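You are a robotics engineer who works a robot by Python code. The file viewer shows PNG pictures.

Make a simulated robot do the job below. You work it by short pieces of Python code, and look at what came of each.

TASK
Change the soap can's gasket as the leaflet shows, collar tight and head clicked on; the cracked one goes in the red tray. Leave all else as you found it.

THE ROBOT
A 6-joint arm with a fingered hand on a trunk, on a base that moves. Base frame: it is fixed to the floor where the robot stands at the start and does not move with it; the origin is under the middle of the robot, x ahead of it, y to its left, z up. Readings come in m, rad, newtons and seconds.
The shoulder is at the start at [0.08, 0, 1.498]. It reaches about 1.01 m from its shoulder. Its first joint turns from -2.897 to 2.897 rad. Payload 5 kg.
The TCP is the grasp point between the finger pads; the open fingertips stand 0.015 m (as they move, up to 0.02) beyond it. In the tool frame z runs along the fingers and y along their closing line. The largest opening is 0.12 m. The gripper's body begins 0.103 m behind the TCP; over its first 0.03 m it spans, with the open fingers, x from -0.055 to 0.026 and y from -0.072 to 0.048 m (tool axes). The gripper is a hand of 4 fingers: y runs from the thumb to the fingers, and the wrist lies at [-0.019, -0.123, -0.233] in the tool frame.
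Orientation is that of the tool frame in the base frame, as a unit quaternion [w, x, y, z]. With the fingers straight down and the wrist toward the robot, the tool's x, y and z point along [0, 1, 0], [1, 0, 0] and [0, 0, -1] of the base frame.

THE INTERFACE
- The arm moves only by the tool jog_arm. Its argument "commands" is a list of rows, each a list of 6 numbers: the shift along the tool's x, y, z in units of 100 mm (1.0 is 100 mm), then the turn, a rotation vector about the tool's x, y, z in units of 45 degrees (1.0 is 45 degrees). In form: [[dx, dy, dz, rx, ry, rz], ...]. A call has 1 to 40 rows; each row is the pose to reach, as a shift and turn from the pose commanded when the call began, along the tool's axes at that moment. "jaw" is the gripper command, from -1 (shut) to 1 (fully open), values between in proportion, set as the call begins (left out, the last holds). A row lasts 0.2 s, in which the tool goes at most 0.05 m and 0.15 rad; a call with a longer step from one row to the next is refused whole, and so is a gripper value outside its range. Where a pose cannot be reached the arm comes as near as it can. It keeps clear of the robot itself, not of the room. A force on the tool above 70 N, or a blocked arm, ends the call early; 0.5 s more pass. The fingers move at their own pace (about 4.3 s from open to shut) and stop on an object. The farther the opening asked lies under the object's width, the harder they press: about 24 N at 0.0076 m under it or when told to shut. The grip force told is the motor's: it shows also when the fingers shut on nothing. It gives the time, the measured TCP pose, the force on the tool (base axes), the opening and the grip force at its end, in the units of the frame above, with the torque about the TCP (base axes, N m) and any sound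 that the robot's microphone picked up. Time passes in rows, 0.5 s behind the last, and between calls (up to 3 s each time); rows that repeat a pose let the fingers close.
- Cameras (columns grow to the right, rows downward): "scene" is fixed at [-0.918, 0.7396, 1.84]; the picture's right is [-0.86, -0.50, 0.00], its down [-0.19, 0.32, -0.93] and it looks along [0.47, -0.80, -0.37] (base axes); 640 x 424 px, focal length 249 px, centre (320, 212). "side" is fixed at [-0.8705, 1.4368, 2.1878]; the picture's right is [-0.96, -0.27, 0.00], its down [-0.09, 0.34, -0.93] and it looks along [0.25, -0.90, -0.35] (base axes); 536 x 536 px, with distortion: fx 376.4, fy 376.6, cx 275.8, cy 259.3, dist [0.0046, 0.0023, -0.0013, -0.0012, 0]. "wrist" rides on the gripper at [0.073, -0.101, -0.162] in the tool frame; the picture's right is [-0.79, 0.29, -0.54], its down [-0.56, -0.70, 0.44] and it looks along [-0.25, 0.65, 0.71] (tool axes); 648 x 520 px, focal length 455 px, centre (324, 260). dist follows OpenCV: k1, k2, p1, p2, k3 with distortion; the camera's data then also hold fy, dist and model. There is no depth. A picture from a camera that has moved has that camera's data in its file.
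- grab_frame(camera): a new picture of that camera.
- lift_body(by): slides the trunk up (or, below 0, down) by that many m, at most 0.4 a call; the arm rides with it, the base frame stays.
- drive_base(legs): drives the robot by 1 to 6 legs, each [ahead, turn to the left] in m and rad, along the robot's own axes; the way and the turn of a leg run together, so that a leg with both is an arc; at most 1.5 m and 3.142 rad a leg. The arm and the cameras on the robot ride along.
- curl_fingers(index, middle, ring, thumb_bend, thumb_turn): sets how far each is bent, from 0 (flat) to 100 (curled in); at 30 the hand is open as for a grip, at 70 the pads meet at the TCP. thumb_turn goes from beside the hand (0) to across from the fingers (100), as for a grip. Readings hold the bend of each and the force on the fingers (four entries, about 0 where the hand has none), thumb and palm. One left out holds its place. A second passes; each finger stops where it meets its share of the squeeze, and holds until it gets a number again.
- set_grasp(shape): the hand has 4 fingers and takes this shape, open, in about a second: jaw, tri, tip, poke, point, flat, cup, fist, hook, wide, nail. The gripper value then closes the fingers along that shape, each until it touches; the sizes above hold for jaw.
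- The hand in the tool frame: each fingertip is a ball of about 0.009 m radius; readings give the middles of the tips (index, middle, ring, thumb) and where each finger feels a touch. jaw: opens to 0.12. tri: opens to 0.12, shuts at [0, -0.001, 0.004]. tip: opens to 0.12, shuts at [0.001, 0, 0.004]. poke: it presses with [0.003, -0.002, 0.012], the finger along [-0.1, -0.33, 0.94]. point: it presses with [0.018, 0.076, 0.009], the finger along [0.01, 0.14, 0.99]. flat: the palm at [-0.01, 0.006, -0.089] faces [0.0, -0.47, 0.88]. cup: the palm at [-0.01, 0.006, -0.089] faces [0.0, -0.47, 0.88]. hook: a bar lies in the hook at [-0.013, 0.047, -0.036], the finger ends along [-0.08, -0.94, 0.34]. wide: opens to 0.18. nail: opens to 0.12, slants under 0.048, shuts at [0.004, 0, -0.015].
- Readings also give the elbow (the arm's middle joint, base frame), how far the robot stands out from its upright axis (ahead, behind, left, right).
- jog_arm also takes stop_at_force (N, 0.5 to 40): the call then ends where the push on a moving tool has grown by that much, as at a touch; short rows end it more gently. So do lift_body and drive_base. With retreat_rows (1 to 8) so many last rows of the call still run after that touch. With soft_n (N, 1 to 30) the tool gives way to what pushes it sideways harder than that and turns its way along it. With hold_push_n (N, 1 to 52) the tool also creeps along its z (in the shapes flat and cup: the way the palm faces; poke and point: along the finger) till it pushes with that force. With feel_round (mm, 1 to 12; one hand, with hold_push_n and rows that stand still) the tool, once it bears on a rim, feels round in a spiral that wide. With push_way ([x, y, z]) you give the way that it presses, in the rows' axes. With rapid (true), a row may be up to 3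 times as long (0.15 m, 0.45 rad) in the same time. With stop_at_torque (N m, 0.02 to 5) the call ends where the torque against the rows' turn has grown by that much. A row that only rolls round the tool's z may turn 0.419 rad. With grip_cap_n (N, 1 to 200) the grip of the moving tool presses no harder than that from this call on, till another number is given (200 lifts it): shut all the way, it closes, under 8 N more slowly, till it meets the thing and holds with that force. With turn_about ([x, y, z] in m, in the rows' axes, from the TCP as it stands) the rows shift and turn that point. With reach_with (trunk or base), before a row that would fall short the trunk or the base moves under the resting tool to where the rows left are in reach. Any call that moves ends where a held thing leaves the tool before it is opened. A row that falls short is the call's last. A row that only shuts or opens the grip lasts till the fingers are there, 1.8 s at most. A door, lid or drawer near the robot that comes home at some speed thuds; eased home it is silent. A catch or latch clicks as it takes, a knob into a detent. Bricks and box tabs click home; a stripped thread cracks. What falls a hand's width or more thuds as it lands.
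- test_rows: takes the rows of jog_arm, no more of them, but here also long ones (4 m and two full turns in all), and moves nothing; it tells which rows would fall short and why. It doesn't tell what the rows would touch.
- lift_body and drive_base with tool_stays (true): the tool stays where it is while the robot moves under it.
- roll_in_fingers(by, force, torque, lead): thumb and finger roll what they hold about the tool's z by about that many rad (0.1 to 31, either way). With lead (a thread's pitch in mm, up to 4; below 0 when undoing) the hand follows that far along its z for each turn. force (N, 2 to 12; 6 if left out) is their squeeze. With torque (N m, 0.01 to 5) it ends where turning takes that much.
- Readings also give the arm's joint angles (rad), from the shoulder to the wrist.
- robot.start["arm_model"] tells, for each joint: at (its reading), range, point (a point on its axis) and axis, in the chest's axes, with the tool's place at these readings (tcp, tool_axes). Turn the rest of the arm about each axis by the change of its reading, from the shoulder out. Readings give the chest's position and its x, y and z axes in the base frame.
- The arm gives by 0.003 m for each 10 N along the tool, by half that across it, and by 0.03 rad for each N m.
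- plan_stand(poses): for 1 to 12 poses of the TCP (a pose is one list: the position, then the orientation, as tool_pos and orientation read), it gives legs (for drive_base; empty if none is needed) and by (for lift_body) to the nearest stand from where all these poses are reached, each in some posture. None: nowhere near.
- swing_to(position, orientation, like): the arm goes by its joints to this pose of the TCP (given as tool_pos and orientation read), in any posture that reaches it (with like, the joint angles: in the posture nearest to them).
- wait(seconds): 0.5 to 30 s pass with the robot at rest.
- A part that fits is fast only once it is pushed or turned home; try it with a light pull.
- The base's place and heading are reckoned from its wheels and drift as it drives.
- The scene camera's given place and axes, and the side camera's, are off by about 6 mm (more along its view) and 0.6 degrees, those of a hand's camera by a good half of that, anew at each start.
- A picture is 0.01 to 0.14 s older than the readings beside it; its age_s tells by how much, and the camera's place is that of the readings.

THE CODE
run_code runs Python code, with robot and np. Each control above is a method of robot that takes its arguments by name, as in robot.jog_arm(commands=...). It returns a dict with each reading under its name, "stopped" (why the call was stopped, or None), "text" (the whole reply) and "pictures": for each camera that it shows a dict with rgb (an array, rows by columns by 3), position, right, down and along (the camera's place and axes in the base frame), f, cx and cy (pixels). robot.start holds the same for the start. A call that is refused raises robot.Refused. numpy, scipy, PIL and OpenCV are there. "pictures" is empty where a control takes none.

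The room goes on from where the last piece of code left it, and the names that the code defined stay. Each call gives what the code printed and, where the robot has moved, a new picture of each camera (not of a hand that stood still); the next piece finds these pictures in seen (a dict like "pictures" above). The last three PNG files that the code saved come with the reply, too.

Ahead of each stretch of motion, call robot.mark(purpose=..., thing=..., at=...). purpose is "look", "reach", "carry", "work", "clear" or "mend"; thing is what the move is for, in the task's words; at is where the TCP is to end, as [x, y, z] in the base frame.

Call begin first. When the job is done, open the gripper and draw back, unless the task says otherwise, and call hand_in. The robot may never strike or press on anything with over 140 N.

Request:
begin()

```text
The code runs in /workdir/runs/start0.
time: 0.0
tool_pos: [0.4882, -0.5228, 1.1465]
orientation: [0.0, 0.707, 0.707, -0.001]
ft_force: [0.4, 0.1, 0.5]
moment: [0.03, 0.0, 0.03]
opening: 0.1195
finger_force: 0.0
shape: jaw
bend: [30.0, 30.0, 30.0, 30.0, 97.0]
finger forces: [0.1, 0.1, 0.0, 0.0, 0.0, 0.0]
fingertips: [[0.0079, 0.0676, 0.0038], [-0.0137, 0.0686, 0.0051], [-0.0358, 0.069, 0.0001], [0.0001, -0.0689, 0.0018]]
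joint angles: [1.087, 0.75, 0.0, 1.396, 0.574, -1.773, -0.86]
elbow: [0.2201, -0.2688, 1.228]
trunk travel left (down, up): [-0.777, 0.063]
robot x, y, heading: [-0.0025, -0.0012, -0.0]
stands out: [0.58, 0.296, 0.338, 0.597]
chest position: [-0.0007, 0.0001, 1.4982]
chest axes: [[1.0, 0.0, -0.0001], [0.0, 1.0, 0.0002], [0.0001, -0.0002, 1.0]]
at 0 s; pictures: scene, wrist, side
```

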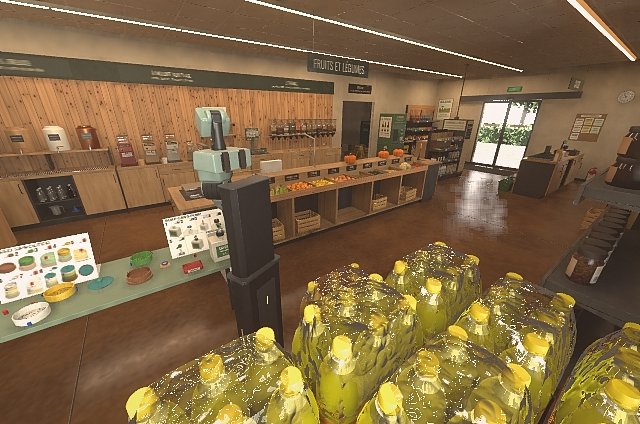

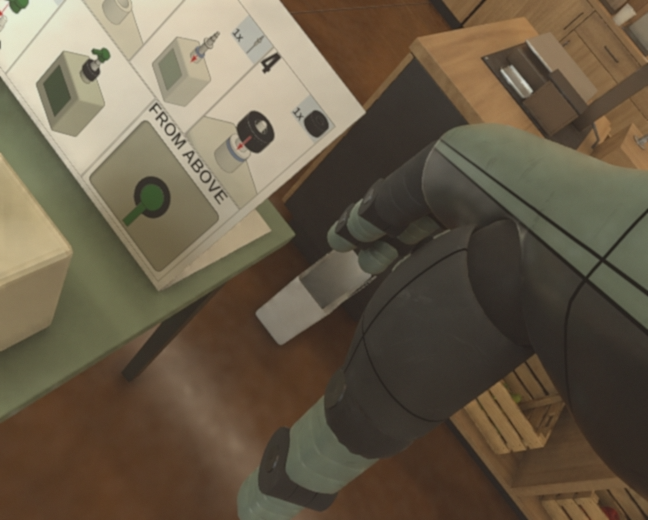

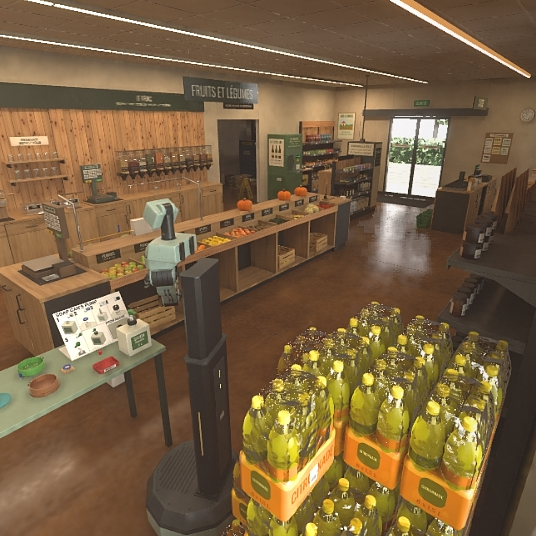

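```python
from PIL import Image
import cv2, json
print(robot.start.keys())
print(robot.start['arm_model'])
for k,v in robot.start['pictures'].items():
    print(k,{a:b for a,b in v.items() if a!='rgb'})
def crop(p,box,s,name):
    rgb=p['rgb'] if isinstance(p,dict) else p
    im=Image.fromarray(np.asarray(rgb).astype(np.uint8)).crop(box)
    im=im.resize((int(im.width*s),int(im.height*s)),Image.LANCZOS); im.save(name)
P=robot.start['pictures']
crop(P['scene'],(0,190,250,350),5,'a.png')
crop(P['side'],(0,270,190,440),6,'b.png')
crop(P['wrist'],(0,0,400,320),3,'c.png')
```

```text
dict_keys(['stopped', 'text', 'time', 'tool_pos', 'orientation', 'ft_force', 'moment', 'opening', 'finger_force', 'shape', 'bend', 'finger forces', 'fingertips', 'joint angles', 'elbow', 'trunk travel left (down, up)', 'robot x, y, heading', 'stands out', 'chest position', 'chest axes', 'pictures', 'arm_model'])
{'at': [1.08682, 0.75119, 0.0, 1.39626, 0.57474, -1.77308, -0.85992], 'range': [[-2.86234, 2.86234], [-1.15192, 2.16421], [0.0, 0.0], [0.03491, 2.56563], [-2.86234, 2.86234], [-2.00713, 2.00713], [-3.00197, 3.00197]], 'point': [[0.0799, 0.0003, 0.1051], [0.0799, 0.0003, 0.0001], [0.1187, -0.0735, -0.0892], [0.2224, -0.2708, -0.271], [0.2746, -0.3701, -0.2441], [0.3648, -0.5416, -0.1181], [0.4069, -0.5416, -0.174]], 'axis': [[0.0001, -0.0002, -1.0], [-0.8851, -0.4653, 0.0], [0.0, 0.0, 0.0], [-0.8851, -0.4653, 0.0], [0.39, -0.7419, 0.5454], [-0.605, -0.653, -0.4556], [0.6016, -0.0001, -0.7988]], 'slides': [False, False, False, False, False, False, False], 'tcp': [0.4876, -0.5222, -0.3511], 'tool_axes': [[-0.0004, 1.0, -0.0005], [1.0, 0.0004, -0.0002], [-0.0002, -0.0005, -1.0]]}
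scene {'position': array([-0.918 ,  0.7396,  1.84  ]), 'right': array([-0.8632, -0.5049,  0.    ]), 'down': array([-0.1873,  0.3202, -0.9286]), 'along': array([ 0.4689, -0.8016, -0.371 ]), 'f': 249.2, 'cx': 320.0, 'cy': 212.0, 'age_s': 0.128}
wrist {'position': array([ 0.3862, -0.4494,  1.3069]), 'right': array([ 0.2879, -0.7897,  0.5417]), 'down': array([-0.7007, -0.5592, -0.4429]), 'along': array([ 0.6527, -0.2521, -0.7145]), 'f': 455.3, 'cx': 324.0, 'cy': 260.0, 'age_s': 0.109}
side {'position': array([-0.8705,  1.4368,  2.1878]), 'right': array([-0.9643, -0.265 ,  0.    ]), 'down': array([-0.0941,  0.3423, -0.9349]), 'along': array([ 0.2477, -0.9014, -0.355 ]), 'f': 376.4, 'cx': 275.8, 'cy': 259.3, 'fy': 376.6, 'dist': array([ 0.0046,  0.0023, -0.0013, -0.0012,  0.    ]), 'model': 'radial', 'age_s': 0.13}
at 0 s; pictures: a.png, b.png, c.png
```

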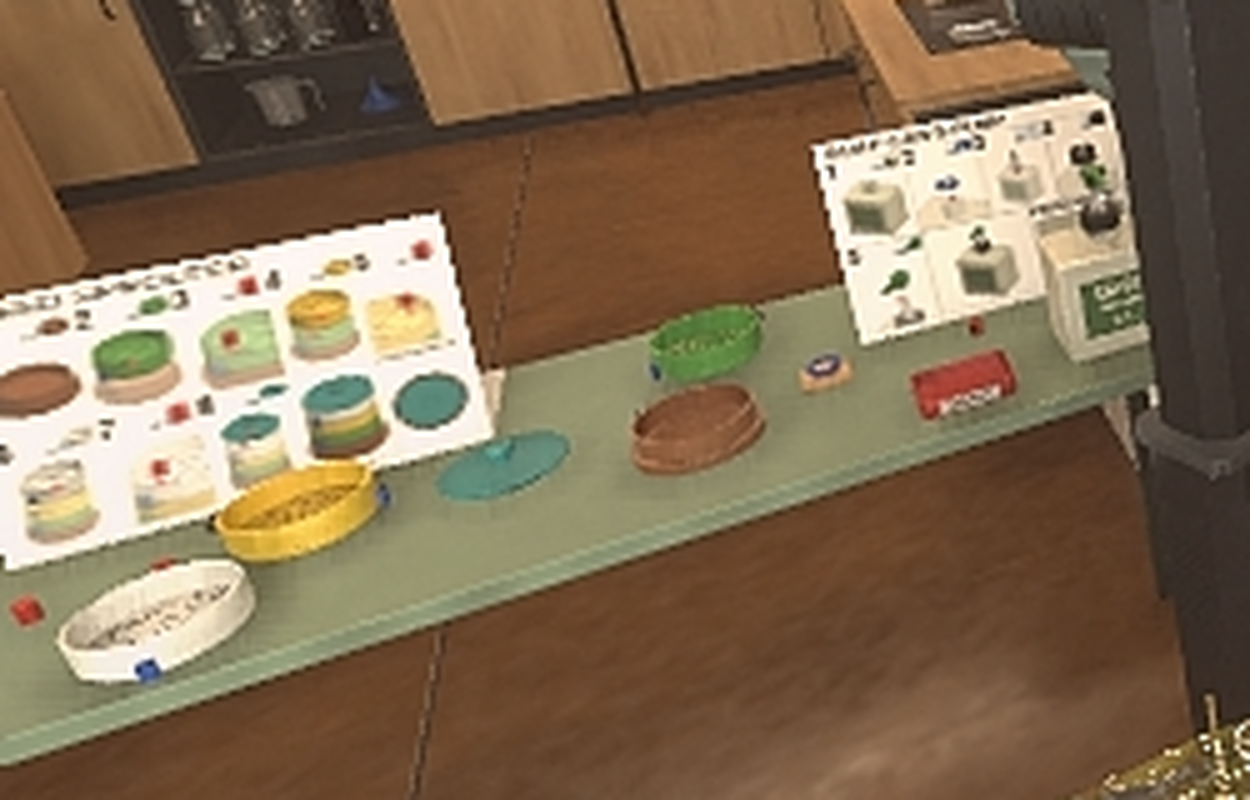

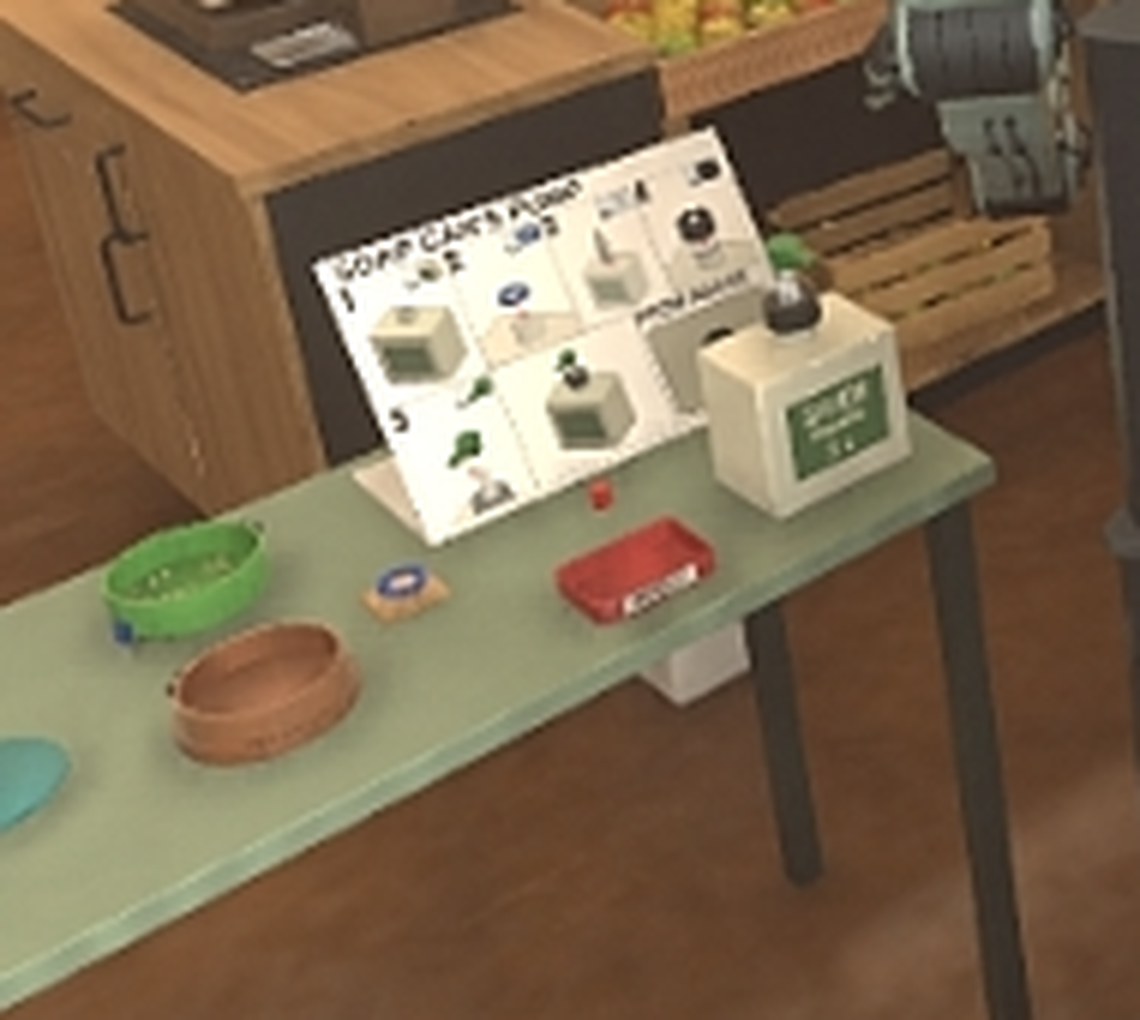

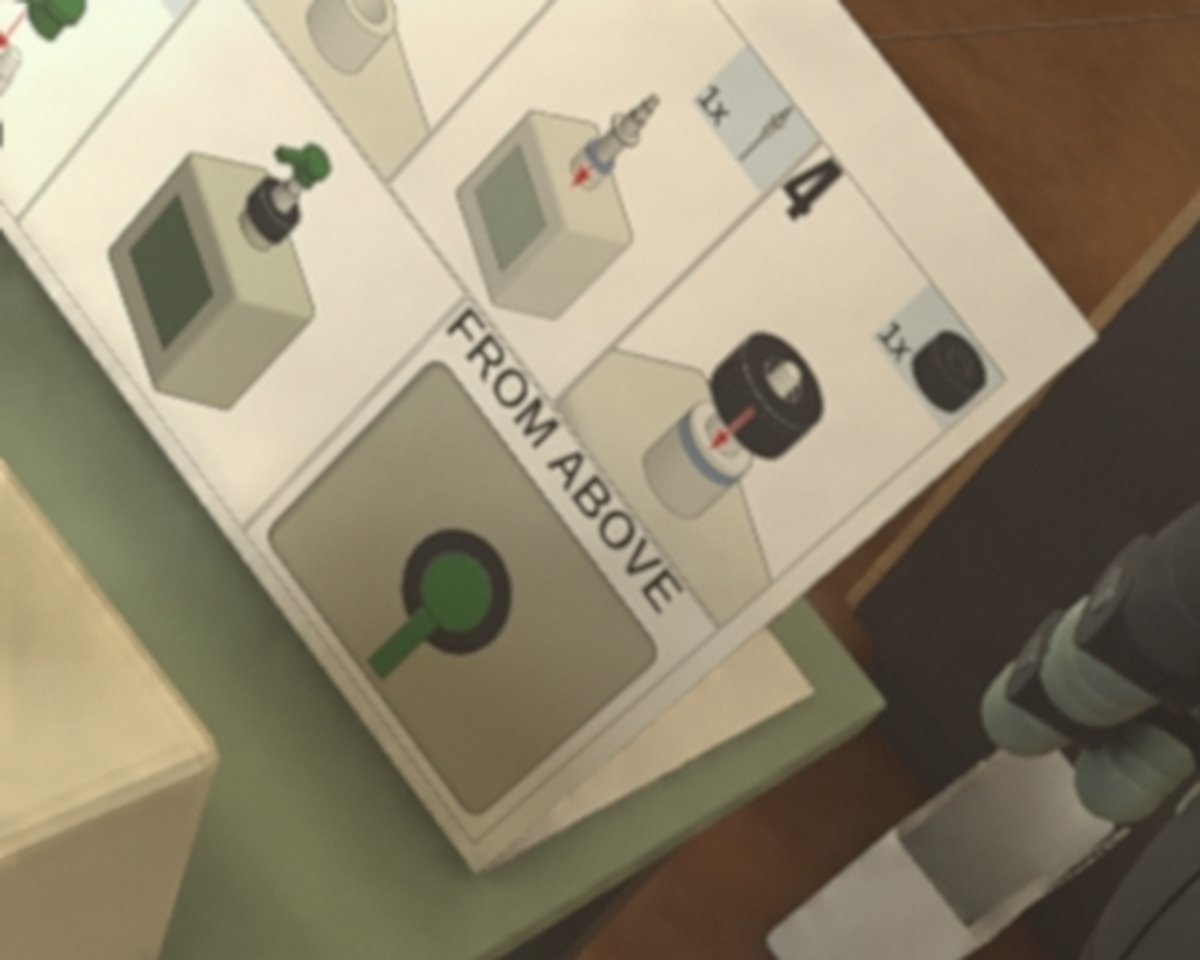

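```python
from scipy.spatial.transform import Rotation as Rot
def ray(p,u,v):
    if 'dist' in p:
        K=np.array([[p['f'],0,p['cx']],[0,p['fy'],p['cy']],[0,0,1]])
        x,y=cv2.undistortPoints(np.array([[[u,v]]],float),K,np.array(p['dist']))[0,0]
    else:
        x=(u-p['cx'])/p['f']; y=(v-p['cy'])/p['f']
    d=np.array(p['right'])*x+np.array(p['down'])*y+np.array(p['along'])
    return np.array(p['position']),d/np.linalg.norm(d)
def tri(*obs):
    A=np.zeros((3,3));b=np.zeros(3);rs=[]
    for p,u,v in obs:
        o,d=ray(p,u,v);M=np.eye(3)-np.outer(d,d);A+=M;b+=M@o;rs.append((o,M))
    X=np.linalg.solve(A,b)
    return X,[float(np.linalg.norm(M@(X-o))) for o,M in rs]
def onz(p,u,v,z):
    o,d=ray(p,u,v);return o+d*(z-o[2])/d[2]
def proj(p,X):
    d=np.asarray(X)-np.array(p['position'])
    x=d@np.array(p['right'])/(d@np.array(p['along']));y=d@np.array(p['down'])/(d@np.array(p['along']))
    if 'dist' in p:
        k1,k2,p1,p2,k3=p['dist'];r2=x*x+y*y
        x,y=x*(1+k1*r2+k2*r2*r2)+2*p1*x*y+p2*(r2+2*x*x), y*(1+k1*r2+k2*r2*r2)+p1*(r2+2*y*y)+2*p2*x*y
    return np.stack([p['cx']+p['f']*x,p['cy']+p.get('fy',p['f'])*y],-1)
np.set_printoptions(precision=4,suppress=True,linewidth=160)
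def avg(cam,n=8):
    ps=[robot.grab_frame(camera=cam)['pictures'][cam] for i in range(n)]
    p=dict(ps[-1]);p['rgb']=np.mean([q['rgb'].astype(float) for q in ps],0).round().astype(np.uint8);return p
S0=avg('scene');D0=avg('side');W0=avg('wrist',3)
sc=lambda x,y:(S0,x/5,190+y/5)
sd=lambda x,y:(D0,x/6,270+y/6)
wr=lambda x,y:(W0,x/3,y/3)
print('gasket',tri(sc(824,365),sd(402,581)))
print('red thing',tri(sc(976,326),sd(600,494)))
print('collar',tri(sc(1099,213),sd(792,305)))
print('head',tri(sc(1092,175),sd(787,250)))
print('leaflet TL',tri(sc(812,145),sd(313,260)))
print('leaflet BL',tri(sc(862,345),sd(433,546)))
print('leaflet TR',tri(sc(1105,95),sd(713,127),wr(1098,338)))
print('can FL bottom',tri(sc(1075,362),sd(782,518)))
print('tray',tri(sc(962,380),sd(636,560)))
crop(D0,(85,295,165,385),12,'b.png');crop(S0,(155,200,240,280),12,'a.png')
```

```text
gasket (array([0.7593, 0.0133, 0.8563]), [0.011721116494443207, 0.011721116494443018])
red thing (array([ 0.6851, -0.1668,  0.847 ]), [0.011311402599740837, 0.011311402599740639])
collar (array([ 0.5064, -0.2745,  1.0332]), [0.010605358068207494, 0.0106053580682074])
head (array([ 0.4956, -0.2661,  1.1005]), [0.00910685518353355, 0.009106855183533732])
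leaflet TL (array([ 0.9296, -0.1223,  1.1037]), [0.010418396813201631, 0.010418396813201478])
leaflet BL (array([ 0.7892, -0.0554,  0.8419]), [0.01133591063347194, 0.011335910633471946])
leaflet TR (array([ 0.7648, -0.509 ,  1.0886]), [0.007659053870681098, 0.008292060111172147, 0.0007267279563980709])
can FL bottom (array([ 0.4841, -0.1822,  0.8436]), [0.010156071462753338, 0.010156071462753508])
tray (array([ 0.5555, -0.0601,  0.863 ]), [0.007900439553297813, 0.007900439553297858])
at 0 s; pictures: b.png, a.png
```

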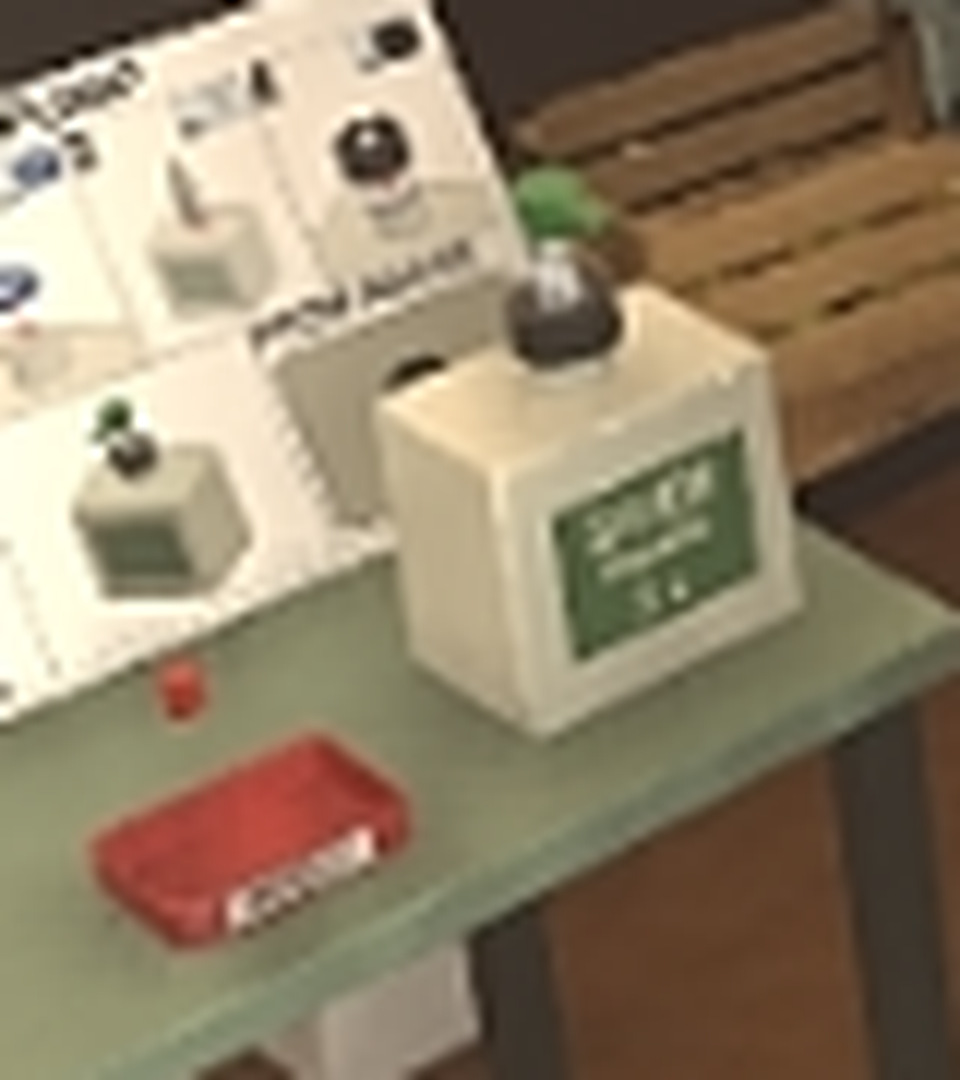

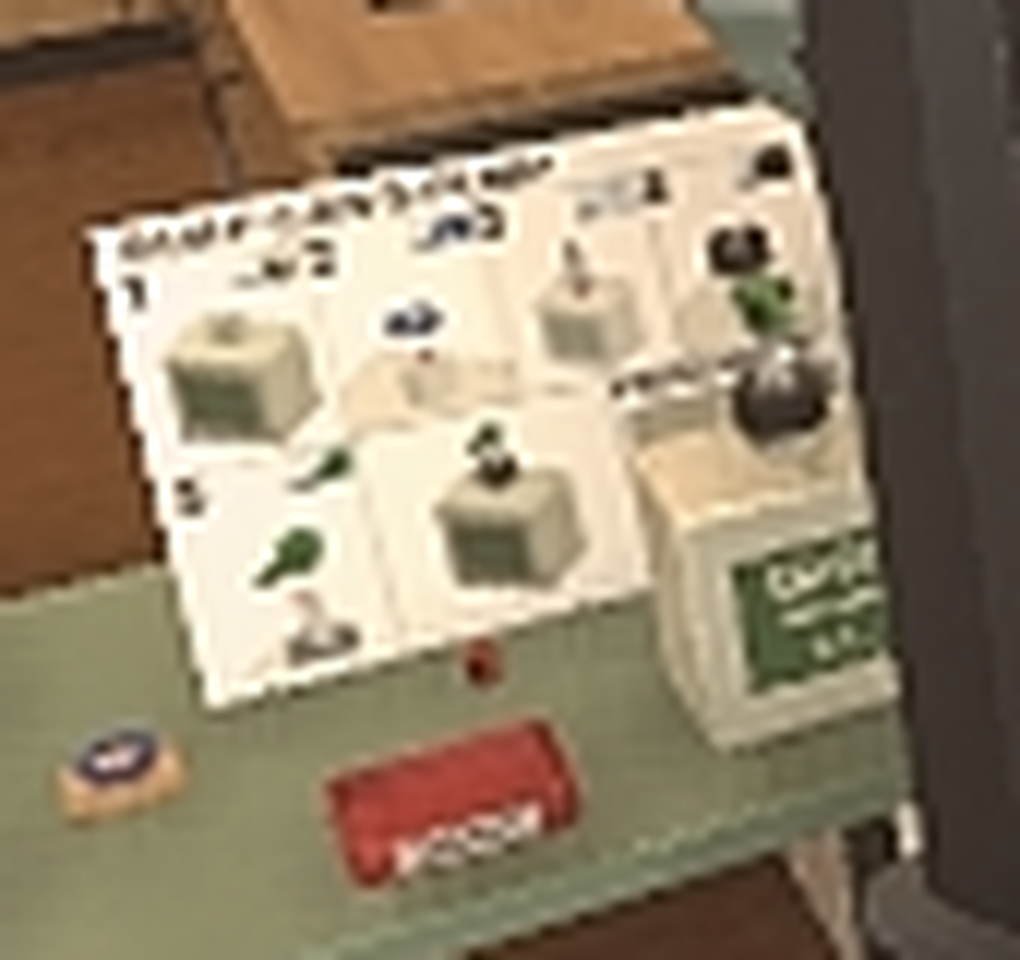

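```python
last=robot.start
def q2R(q): return Rot.from_quat([q[1],q[2],q[3],q[0]])
def R2q(R):
    q=R.as_quat();return [q[3],q[0],q[1],q[2]]
Rdown=Rot.from_matrix(np.array([[0,1,0],[1,0,0],[0,0,-1]]).T)
def Ry(deg): return Rot.from_euler('z',deg,degrees=True)*Rdown
def pose(r=None):
    r=r or last
    return np.array(r['tool_pos'],float),q2R(r['orientation'])
def yaw(R):
    y=R.as_matrix()[:,1];return np.degrees(np.arctan2(y[1],y[0]))
def show(r,full=False):
    if full: print(r['text']);return
    p,R=pose(r)
    print('t',r['time'],'stop',r['stopped'],'pos',p,'yaw %.1f'%yaw(R),'z',R.as_matrix()[:,2],'F',r['ft_force'],'M',r['moment'],'open',r['opening'],'gf',r['finger_force'],'ff',r['finger forces'])
    known=set(robot.start.keys())
    ex={k:v for k,v in r.items() if k not in known}
    if ex: print('   ',ex)
def torows(poses,base=None):
    p0,R0=base or pose()
    return [list(map(float,np.r_[R0.inv().apply(p-p0)/0.1,(R0.inv()*R).as_rotvec()/(np.pi/4)])) for p,R in poses]
def path(wps,v=0.035,w=0.12,blend=0.03,base=None,ease=True):
    """smooth path through waypoints [(pos,Rot)], returns poses, one a row"""
    p0,R0=base or pose()
    pts=[(p0,R0)]+[(np.array(p,float),R) for p,R in wps]
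    Ps=[];Qs=[]
    for (a,A),(b,B) in zip(pts[:-1],pts[1:]):
        rv=(A.inv()*B).as_rotvec()
        L=max(np.linalg.norm(b-a)/v,np.linalg.norm(rv)/w,1e-3)
        n=max(int(round(L*50)),1)
        for i in range(n):
            s=i/n;Ps.append(a+(b-a)*s);Qs.append((A*Rot.from_rotvec(rv*s)).as_quat())
    Ps.append(pts[-1][0]);Qs.append(pts[-1][1].as_quat())
    Ps=np.array(Ps);Qs=np.array(Qs)
    for i in range(1,len(Qs)):
        if Qs[i]@Qs[i-1]<0: Qs[i]*=-1
    X=np.c_[Ps,Qs];N=len(X);h=int(blend/v*50)
    if len(wps)>1 and h>0:
        X=np.array([X[i-min(h,i,N-1-i):i+min(h,i,N-1-i)+1].mean(0) for i in range(N)])
    L=(N-1)/50
    n=1
    while True:
        sp=np.array([min(1,(i+1)/3,(n-i)/3) if ease else 1 for i in range(n)])
        if sp.sum()>=L: break
        n+=1
    s=np.cumsum(sp)/sp.sum()*(N-1)
    Y=np.array([np.interp(s,np.arange(N),X[:,k]) for k in range(7)]).T
    return [(y[:3],Rot.from_quat(y[3:])) for y in Y]
log=[]
def do(r,full=False):
    global last
    last=r;log.append(r);show(r,full);return r
def go(wps,v=0.035,w=0.12,blend=0.03,hold=0,ease=True,**kw):
    ps=path(wps,v,w,blend,ease=ease);ps=ps+[ps[-1]]*hold
    assert len(ps)<=40,len(ps)
    return do(robot.jog_arm(commands=torows(ps),**kw))
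def test(wps,**kw):
    ps=path(wps,**kw)
    if len(ps)>40: ps=[ps[int(i)] for i in np.linspace(0,len(ps)-1,40)]
    r=robot.test_rows(commands=torows(ps));print(len(ps),r['text'])
for n,(x,y) in dict(FR=(995,462),F1=(0,985),B1=(0,608),B2=(340,465)).items(): print(n,onz(*sd(x,y),0.84))
print('BR',onz(*wr(885,705),0.84),onz(W0,0,407,0.84),'leaf BR',onz(*wr(478,872),0.84))
for n,(x,y) in dict(FL=(540,738),FR=(803,603),BL=(415,655)).items(): print('can',n,onz(D0,85+x/12,295+y/12,0.84))
test([((0.42,-0.40,1.24),Ry(25)),((0.49,-0.29,1.20),Ry(65))])
print(robot.test_rows.__doc__, robot.mark.__doc__)
```

```text
FR [ 0.323 -0.315  0.84 ]
F1 [0.6799 0.4957 0.84  ]
B1 [1.0947 0.1441 0.84  ]
B2 [ 0.9734 -0.1313  0.84  ]
BR [ 0.8197 -0.5596  0.84  ] [ 0.4694 -0.4008  0.84  ] leaf BR [ 0.6352 -0.4515  0.84  ]
can FL [ 0.4772 -0.1696  0.84  ]
can FR [ 0.4174 -0.309   0.84  ]
can BL [ 0.583  -0.2149  0.84  ]
13 would fall short: row 4, 5, 6, 7, 8, 9, 10, 11, 12, 13 (row 4: joint 5 at its end (1 is at the shoulder); short by 0.024 m and 0.07 rad; no clear posture reaches the last pose from here; with reach_with the robot looks for a place from which the rows are in reach)
fingertips at the last pose, as now bent (base frame): [[0.511, -0.225, 1.196], [0.531, -0.233, 1.195], [0.551, -0.242, 1.2], [0.46, -0.352, 1.198]]
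None None
at 0 s; pictures: scene, wrist, side
```

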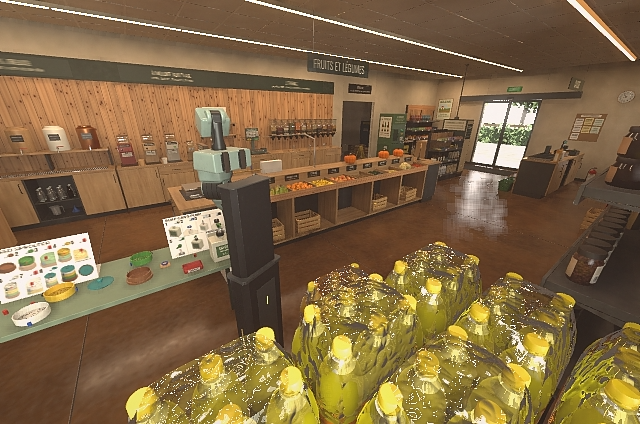

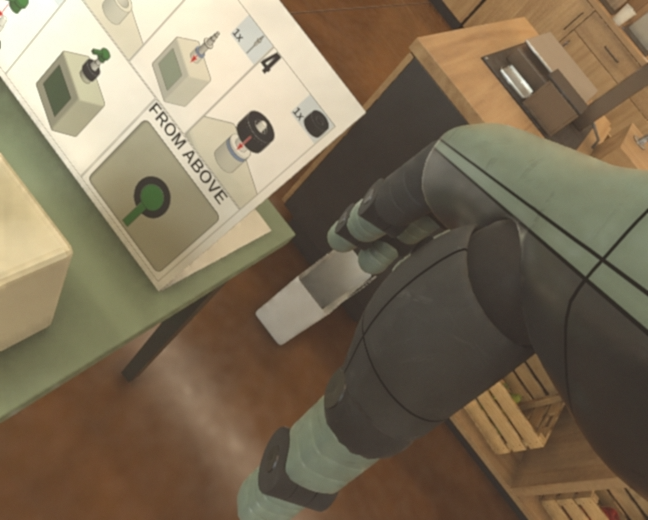

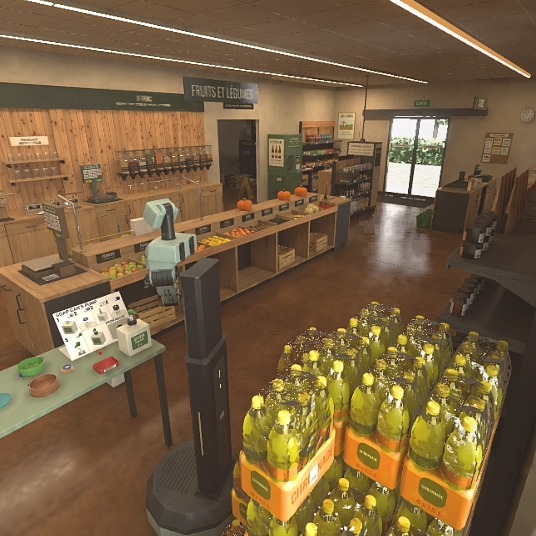

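```python
from scipy.optimize import least_squares
AM=robot.start['arm_model']
J=[0,1,3,4,5,6]
at=np.array(AM['at'])[J];rng=np.array(AM['range'])[J];pt=np.array(AM['point'])[J];ax=np.array(AM['axis'])[J];ax/=np.linalg.norm(ax,axis=1)[:,None]
tcp0=np.array(AM['tcp']);Rt0=Rot.from_matrix(np.array(AM['tool_axes']).T).as_matrix()
def rotm(a,t):
    K=np.array([[0,-a[2],a[1]],[a[2],0,-a[0]],[-a[1],a[0],0]]);return np.eye(3)+np.sin(t)*K+(1-np.cos(t))*K@K
def fk(q,full=False):
    R=np.eye(3);t=np.zeros(3);ps=[];axs=[]
    for i in range(6):
        ps.append(R@pt[i]+t);axs.append(R@ax[i])
        Ri=rotm(ax[i],q[i]-at[i]);t=t+R@(pt[i]-Ri@pt[i]);R=R@Ri
    if full: return R@tcp0+t,R@Rt0,np.array(ps),np.array(axs)
    return R@tcp0+t,R@Rt0
def ik(p,R,q0,chest=(0,0,1.498,0)):
    C=rotm([0,0,1],chest[3]);pl=C.T@(np.array(p)-np.array(chest[:3]));Rl=C.T@R.as_matrix()
    q=np.array(q0,float)
    for it in range(60):
        pp,RR,ps,axs=fk(q,True)
        e=np.r_[pl-pp,0.3*Rot.from_matrix(Rl@RR.T).as_rotvec()]
        if np.linalg.norm(e)<1e-5: break
        Jm=np.r_[np.cross(axs,pp-ps).T,0.3*axs.T]
        dq=Jm.T@np.linalg.solve(Jm@Jm.T+1e-5*np.eye(6),e)
        q+=dq*min(1,0.4/max(abs(dq).max(),1e-9))
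    return q,np.linalg.norm(e)
def margin(q): return np.minimum(q-rng[:,0],rng[:,1]-q)
def qnow(): return np.array(last['joint angles'])[J]
def allik(p,R,chest=(0,0,1.498,0)):
    out=[];rs=np.random.RandomState(0)
    for i in range(30):
        q0=rs.uniform(rng[:,0],rng[:,1]);q0[0]=rs.uniform(-1,1)
        q,e=ik(p,R,q0,chest);q=(q+np.pi)%(2*np.pi)-np.pi
        if e<1e-4 and margin(q).min()>0 and not any(np.abs(q-o).max()<0.01 for o in out): out.append(q)
    return out
print(fk(qnow(),True)[2])
for name,p in [('head',(0.5,-0.27,1.10)),('high',(0.5,-0.27,1.25)),('neck',(0.5,-0.27,1.02)),('gasket',(0.76,0.01,0.86)),('tray',(0.555,-0.06,0.87))]:
    for h in (1.498,1.56):
        for y in (-115,-70,-25,20,65):
            print(name,h,y,[ (np.round(q,2).tolist(),round(margin(q).min(),2)) for q in allik(p,Ry(y),(0,0,h,0)) if q[4]<0])
```

```text
[[ 0.0799  0.0003  0.1051]
 [ 0.0799  0.0003  0.0001]
 [ 0.2222 -0.2705 -0.2714]
 [ 0.2744 -0.3699 -0.2446]
 [ 0.3647 -0.5416 -0.1189]
 [ 0.4067 -0.5415 -0.1749]]
head 1.498 -115 []
head 1.498 -70 [([0.42, 0.24, 2.15, -0.47, -1.87, 0.54], np.float64(0.14))]
head 1.498 -25 [([0.67, 0.21, 2.19, 0.14, -1.77, -0.16], np.float64(0.24))]
head 1.498 20 [([0.82, 0.36, 1.96, 0.64, -1.95, -0.81], np.float64(0.06))]
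head 1.498 65 []
head 1.56 -115 []
head 1.56 -70 [([0.42, 0.15, 2.06, -0.45, -1.71, 0.62], np.float64(0.3))]
head 1.56 -25 [([0.67, 0.12, 2.09, 0.14, -1.58, -0.18], np.float64(0.43))]
head 1.56 20 [([0.82, 0.28, 1.87, 0.61, -1.81, -0.91], np.float64(0.2))]
head 1.56 65 []
high 1.498 -115 []
high 1.498 -70 []
high 1.498 -25 []
high 1.498 20 []
high 1.498 65 []
high 1.56 -115 []
high 1.56 -70 []
high 1.56 -25 []
high 1.56 20 []
high 1.56 65 []
neck 1.498 -115 []
neck 1.498 -70 [([0.42, 0.12, 2.03, -0.45, -1.66, 0.65], np.float64(0.35))]
neck 1.498 -25 [([0.67, 0.1, 2.06, 0.14, -1.53, -0.19], np.float64(0.48))]
neck 1.498 20 [([0.82, 0.26, 1.84, 0.6, -1.77, -0.94], np.float64(0.24))]
neck 1.498 65 []
neck 1.56 -115 [([0.32, 0.27, 1.64, -0.69, -1.91, 1.45], np.float64(0.1))]
neck 1.56 -70 [([0.42, 0.07, 1.9, -0.45, -1.5, 0.72], np.float64(0.51))]
neck 1.56 -25 [([0.67, 0.04, 1.94, 0.14, -1.34, -0.22], np.float64(0.63))]
neck 1.56 20 [([0.82, 0.21, 1.72, 0.59, -1.63, -1.04], np.float64(0.38))]
neck 1.56 65 [([0.79, 0.44, 1.37, 0.66, -1.98, -1.71], np.float64(0.03))]
gasket 1.498 -115 []
gasket 1.498 -70 [([-0.19, 0.85, 0.32, -0.7, -1.16, 1.7], np.float64(0.28)), ([-0.19, 0.96, 0.1, -0.74, -1.07, 1.79], np.float64(0.06))]
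gasket 1.498 -25 [([-0.08, 0.49, 1.0, -0.37, -0.95, 0.65], np.float64(0.97))]
gasket 1.498 20 [([0.09, 0.53, 0.94, 0.33, -0.9, -0.57], np.float64(0.9))]
gasket 1.498 65 []
gasket 1.56 -115 []
gasket 1.56 -70 []
gasket 1.56 -25 [([-0.08, 0.57, 0.67, -0.47, -0.72, 0.79], np.float64(0.64))]
gasket 1.56 20 [([0.09, 0.63, 0.56, 0.44, -0.64, -0.72], np.float64(0.52))]
gasket 1.56 65 []
tray 1.498 -115 [([-0.12, 0.34, 1.28, -0.58, -1.93, 2.0], np.float64(0.08))]
tray 1.498 -70 [([-0.12, 0.09, 1.61, -0.63, -1.54, 1.31], np.float64(0.47))]
tray 1.498 -25 [([0.07, -0.06, 1.78, -0.24, -1.12, 0.4], np.float64(0.78))]
tray 1.498 20 [([0.32, 0.01, 1.71, 0.41, -1.21, -0.71], np.float64(0.79))]
tray 1.498 65 [([0.39, 0.24, 1.42, 0.65, -1.61, -1.48], np.float64(0.4))]
tray 1.56 -115 [([-0.12, 0.37, 1.04, -0.55, -1.76, 2.11], np.float64(0.25))]
tray 1.56 -70 [([-0.12, 0.1, 1.42, -0.64, -1.39, 1.41], np.float64(0.62))]
tray 1.56 -25 [([0.07, -0.05, 1.59, -0.27, -0.95, 0.45], np.float64(0.97))]
tray 1.56 20 [([0.32, 0.02, 1.51, 0.44, -1.05, -0.8], np.float64(0.96))]
tray 1.56 65 [([0.39, 0.26, 1.21, 0.65, -1.46, -1.59], np.float64(0.55))]
at 0 s; pictures: none, as the robot has not moved
```

```python
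for d in (0.45,0.5,0.55,0.6,0.65,0.7,0.75,0.8):
    s=''
    for y in (-90,-60,-45,-30,0,30,45,60,90):
        ok=[];q=np.array([0,0.5,1.3,y/100,-1.4,-y/50])
        qs={}
        for z in np.arange(1.1,1.45,0.01):
            q,e=ik((0.08+d,0,z),Ry(y),q,(0,0,1.56,0))
            if e<1e-4 and margin(q).min()>0.02: ok.append(z)
        q=np.array([0,0.5,1.3,y/100,-1.4,-y/50])
        for z in np.arange(1.1,0.8,-0.01):
            q,e=ik((0.08+d,0,z),Ry(y),q,(0,0,1.56,0))
            if e<1e-4 and margin(q).min()>0.02: ok.append(z)
        s+=' %d:[%s]'%(y,'%.2f %.2f'%(min(ok),max(ok)) if ok else '')
    print(d,s)
```

```text
0.45  -90:[0.80 1.00] -60:[0.80 1.12] -45:[0.80 1.17] -30:[0.80 1.19] 0:[0.80 1.21] 30:[0.80 1.19] 45:[0.80 1.17] 60:[0.80 1.13] 90:[0.80 1.02]
0.5  -90:[0.80 1.02] -60:[0.80 1.14] -45:[0.80 1.19] -30:[0.80 1.21] 0:[0.80 1.23] 30:[0.80 1.22] 45:[0.80 1.19] 60:[0.80 1.15] 90:[0.80 1.05]
0.55  -90:[0.81 1.05] -60:[0.80 1.17] -45:[0.80 1.21] -30:[0.80 1.24] 0:[0.80 1.26] 30:[0.80 1.25] 45:[0.80 1.23] 60:[0.80 1.19] 90:[0.86 1.09]
0.6  -90:[0.87 1.10] -60:[0.80 1.21] -45:[0.80 1.25] -30:[0.80 1.28] 0:[0.80 1.30] 30:[0.80 1.29] 45:[0.81 1.27] 60:[0.84 1.24] 90:[0.93 1.14]
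0.65  -90:[0.94 1.15] -60:[0.85 1.26] -45:[0.83 1.30] -30:[0.81 1.33] 0:[0.80 1.36] 30:[0.83 1.36] 45:[0.86 1.34] 60:[0.90 1.30] 90:[1.01 1.21]
0.7  -90:[1.04 1.23] -60:[0.92 1.34] -45:[0.89 1.38] -30:[0.86 1.41] 0:[0.85 1.44] 30:[0.89 1.44] 45:[0.93 1.44] 60:[0.98 1.42] 90:[1.16 1.16]
0.75  -90:[1.21 1.44] -60:[1.01 1.44] -45:[0.96 1.44] -30:[0.93 1.44] 0:[0.92 1.44] 30:[0.97 1.44] 45:[1.02 1.44] 60:[1.10 1.44] 90:[]
0.8  -90:[] -60:[1.15 1.15] -45:[1.07 1.44] -30:[1.02 1.44] 0:[1.01 1.44] 30:[1.08 1.44] 45:[1.17 1.44] 60:[] 90:[]
at 0 s; pictures: none, as the robot has not moved
```

```python
crop(D0,(110,280,410,536),4,'b.png');crop(S0,(110,230,460,424),4,'a.png')
```

```text
at 0 s; pictures: b.png, a.png
```

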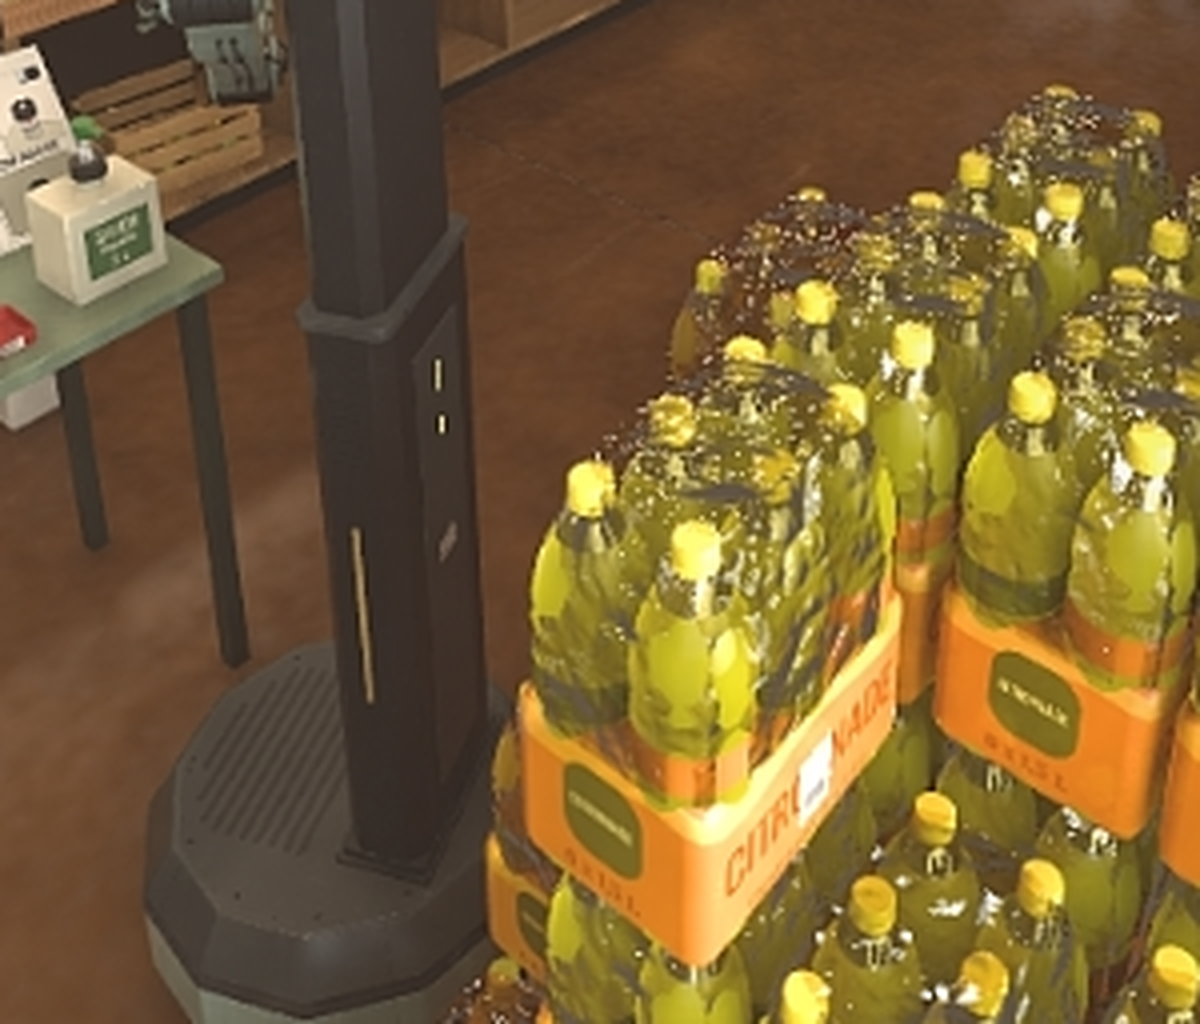

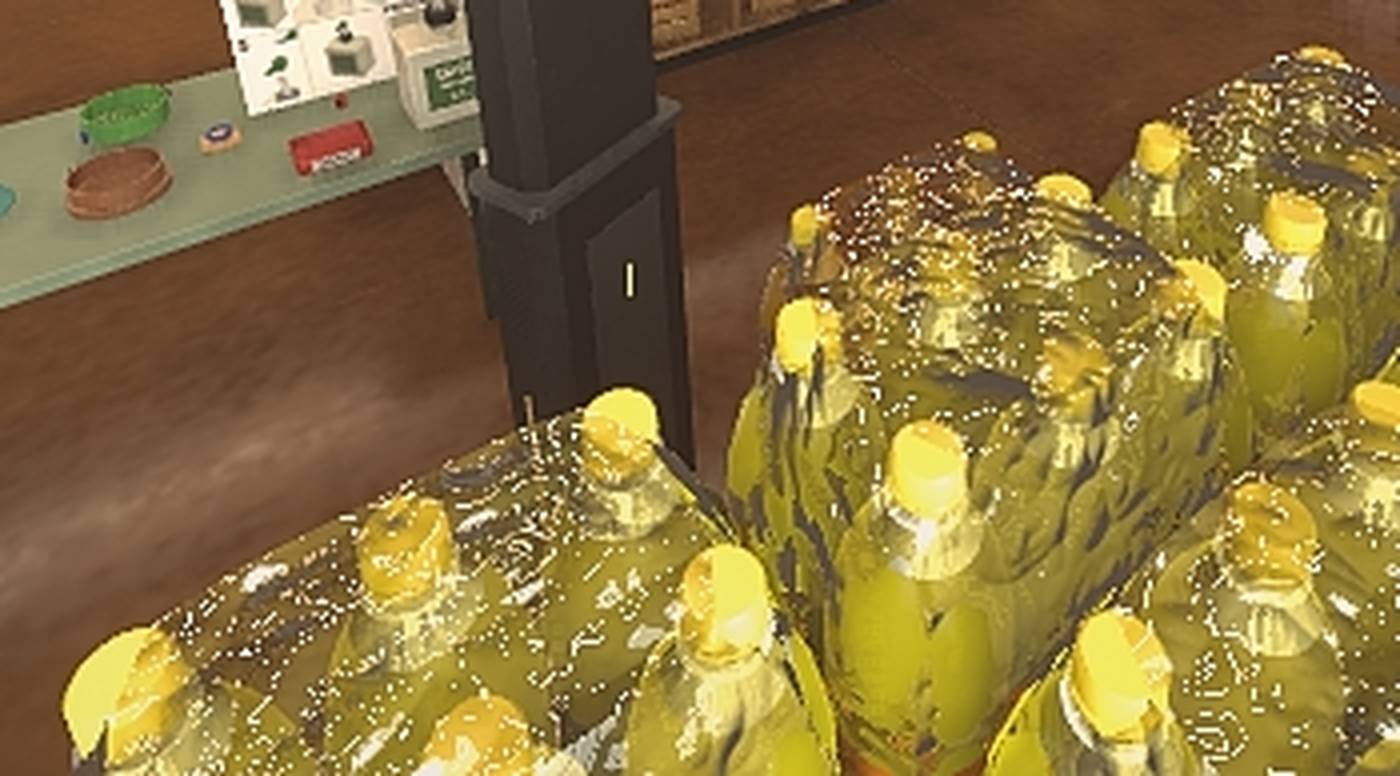

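```python
a=lambda x,y:(S0,110+x/4,230+y/4)
b=lambda x,y:(D0,110+x/4,280+y/4)
nT=np.array([0.915,-0.403]);tT=np.array([0.403,0.915])
for u,v in [((125,685),(590,485)),((620,425),(745,355)),((805,330),(815,300)),((805,225),(708,275)),((1162,145),(975,167))]:
    X,e=tri(a(*u),b(*v));print(X,e,X[:2]@nT,X[:2]@tT)
print('leg',onz(*b(235,665),0))
for z in (0.45,0.8): print(onz(*b(505,968),z))
for sh in [(0.17,0.26),(0.15,0.24),(0.14,0.26),(0.2,0.3),(0.12,0.2)]:
    s=np.array(sh)
    print(sh,'to table edge %.2f'%(0.42-s@nT),[(n,round(np.linalg.norm(np.array(p)-s),3),round(np.degrees(np.arctan2(*(np.array(p)-s)[::-1])))) for n,p in [('can',(0.5,-0.27)),('gasket',(0.76,0.01)),('tray',(0.555,-0.06))]])
```

```text
[-0.6092  0.6765  1.4832] [0.0038684917181118065, 0.0038684917181118746] -0.830050154986396 0.3734498841961894
[-0.6793  0.5152  1.4831] [0.0032223869867416565, 0.003222386986741845] -0.8291469608453913 0.19765774351181634
[-0.7167  0.4265  1.4793] [0.003667150118301819, 0.0036671501183021013] -0.8276401134035184 0.10143431290081965
[-0.5778  0.2102  1.3371] [0.004129920167063074, 0.0041299201670629586] -0.6133712600584437 -0.04055449904797676
[-0.824   0.1696  1.4719] [0.0028329573245389774, 0.0028329573245387714] -0.8222722399650679 -0.1768867050879655
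leg [ 0.3973 -0.3166  0.    ]
[-0.3826  0.3408  0.45  ]
[-0.4809  0.5615  0.8   ]
(0.17, 0.26) to table edge 0.37 [('can', np.float64(0.624), -58), ('gasket', np.float64(0.641), -23), ('tray', np.float64(0.501), -40)]
(0.15, 0.24) to table edge 0.38 [('can', np.float64(0.619), -56), ('gasket', np.float64(0.652), -21), ('tray', np.float64(0.504), -37)]
(0.14, 0.26) to table edge 0.40 [('can', np.float64(0.641), -56), ('gasket', np.float64(0.669), -22), ('tray', np.float64(0.524), -38)]
(0.2, 0.3) to table edge 0.36 [('can', np.float64(0.644), -62), ('gasket', np.float64(0.631), -27), ('tray', np.float64(0.506), -45)]
(0.12, 0.2) to table edge 0.39 [('can', np.float64(0.604), -51), ('gasket', np.float64(0.668), -17), ('tray', np.float64(0.507), -31)]
at 0 s; pictures: none, as the robot has not moved
```

```python
robot.mark(purpose='reach',thing='head',at=[0.50,-0.325,1.205])
do(robot.lift_body(by=0.06))
do(robot.drive_base(legs=[[0,1.22],[0.29,0],[0,-1.38]]),True)
```

```text
t 1.3 stop None pos [ 0.488  -0.5222  1.2061] yaw 0.0 z [-0.0028  0.     -1.    ] F [-0.2, -0.5, 0.1] M [-0.02, -0.02, 0.02] open 0.1197 gf 0.0 ff [0.0, 0.1, 0.1, 0.1, 0.1, 0.0]
time: 11.0
tool_pos: [0.4934, -0.3256, 1.2057]
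orientation: [0.0, 0.761, 0.648, 0.001]
ft_force: [-1.1, -0.2, 0.1]
moment: [0.0, 0.0, -0.03]
opening: 0.1197
finger_force: 0.1
shape: jaw
bend: [30.0, 30.0, 30.0, 30.0, 97.0]
finger forces: [0.0, 0.0, 0.0, 0.0, 0.1, 0.0]
fingertips: [[0.0079, 0.0676, 0.0038], [-0.0137, 0.0686, 0.0051], [-0.0358, 0.069, 0.0001], [-0.0001, -0.069, 0.0021]]
joint angles: [1.086, 0.752, 0.0, 1.393, 0.576, -1.772, -0.86]
elbow: [0.2702, -0.0339, 1.2876]
trunk travel left (down, up): [-0.836, 0.004]
robot x, y, heading: [0.0938, 0.2672, -0.159]
stands out: [0.58, 0.296, 0.338, 0.598]
chest position: [0.0957, 0.2685, 1.5577]
chest axes: [[0.9871, -0.1601, 0.0001], [0.1601, 0.9871, 0.0004], [-0.0002, -0.0003, 1.0]]
at 11 s; pictures: scene, wrist, side
```

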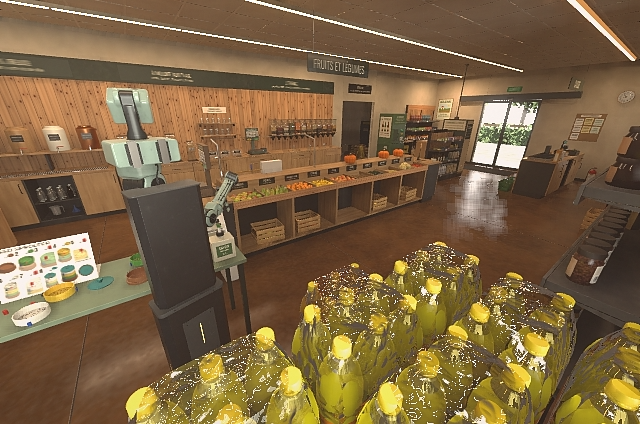

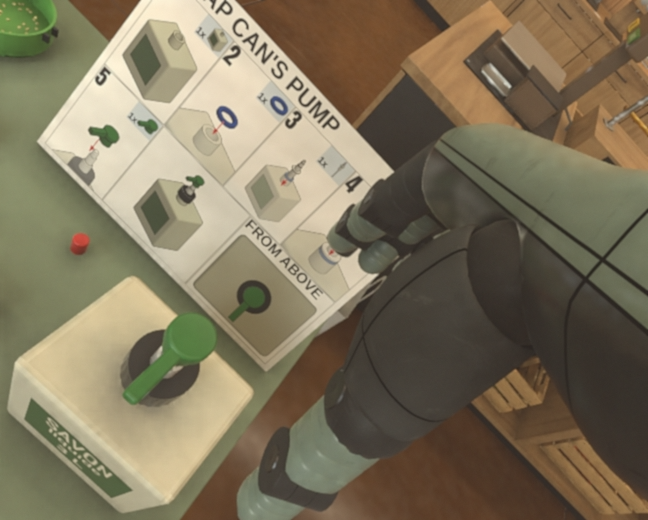

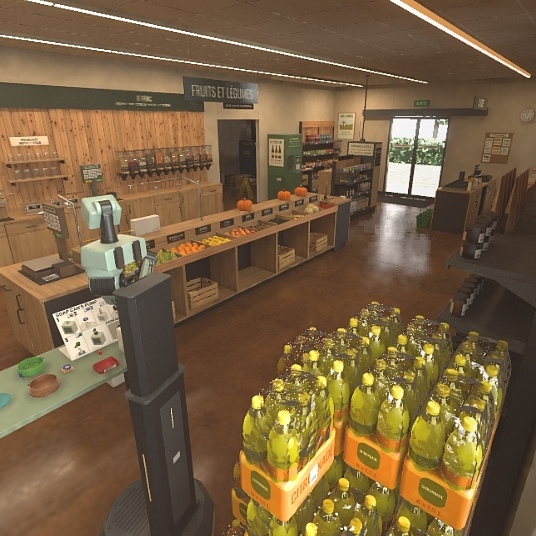

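```python
W1=avg('wrist',4);W1['tool']=pose()
crop(W1,(90,290,250,430),7,'a.png')
src=np.float32([[150,-20+0],[400,178],[266,371],[37,142]])
src[0]=[178,-42];src[1]=[425,205]
Hh=cv2.getPerspectiveTransform(src,np.float32([[0,0],[1300,0],[1300,900],[0,900]]))
Image.fromarray(cv2.warpPerspective(W1['rgb'],Hh,(1300,900),flags=cv2.INTER_CUBIC)).save('b.png')
crop(W1,(0,220,330,520),3.5,'c.png')
print({k:v for k,v in W1.items() if k!='rgb'})
```

```text
{'position': array([ 0.406 , -0.2397,  1.3671]), 'right': array([ 0.1578, -0.8265,  0.5403]), 'down': array([-0.7804, -0.4397, -0.4447]), 'along': array([ 0.6051, -0.3514, -0.7144]), 'f': 455.3, 'cx': 324.0, 'cy': 260.0, 'age_s': 0.101, 'tool': (array([ 0.4934, -0.3256,  1.2057]), Rotation.from_matrix(array([[ 0.1594,  0.9872,  0.0015],
                            [ 0.9872, -0.1594,  0.0013],
                            [ 0.0015,  0.0013, -1.    ]])))}
at 11 s; pictures: a.png, b.png, c.png
```

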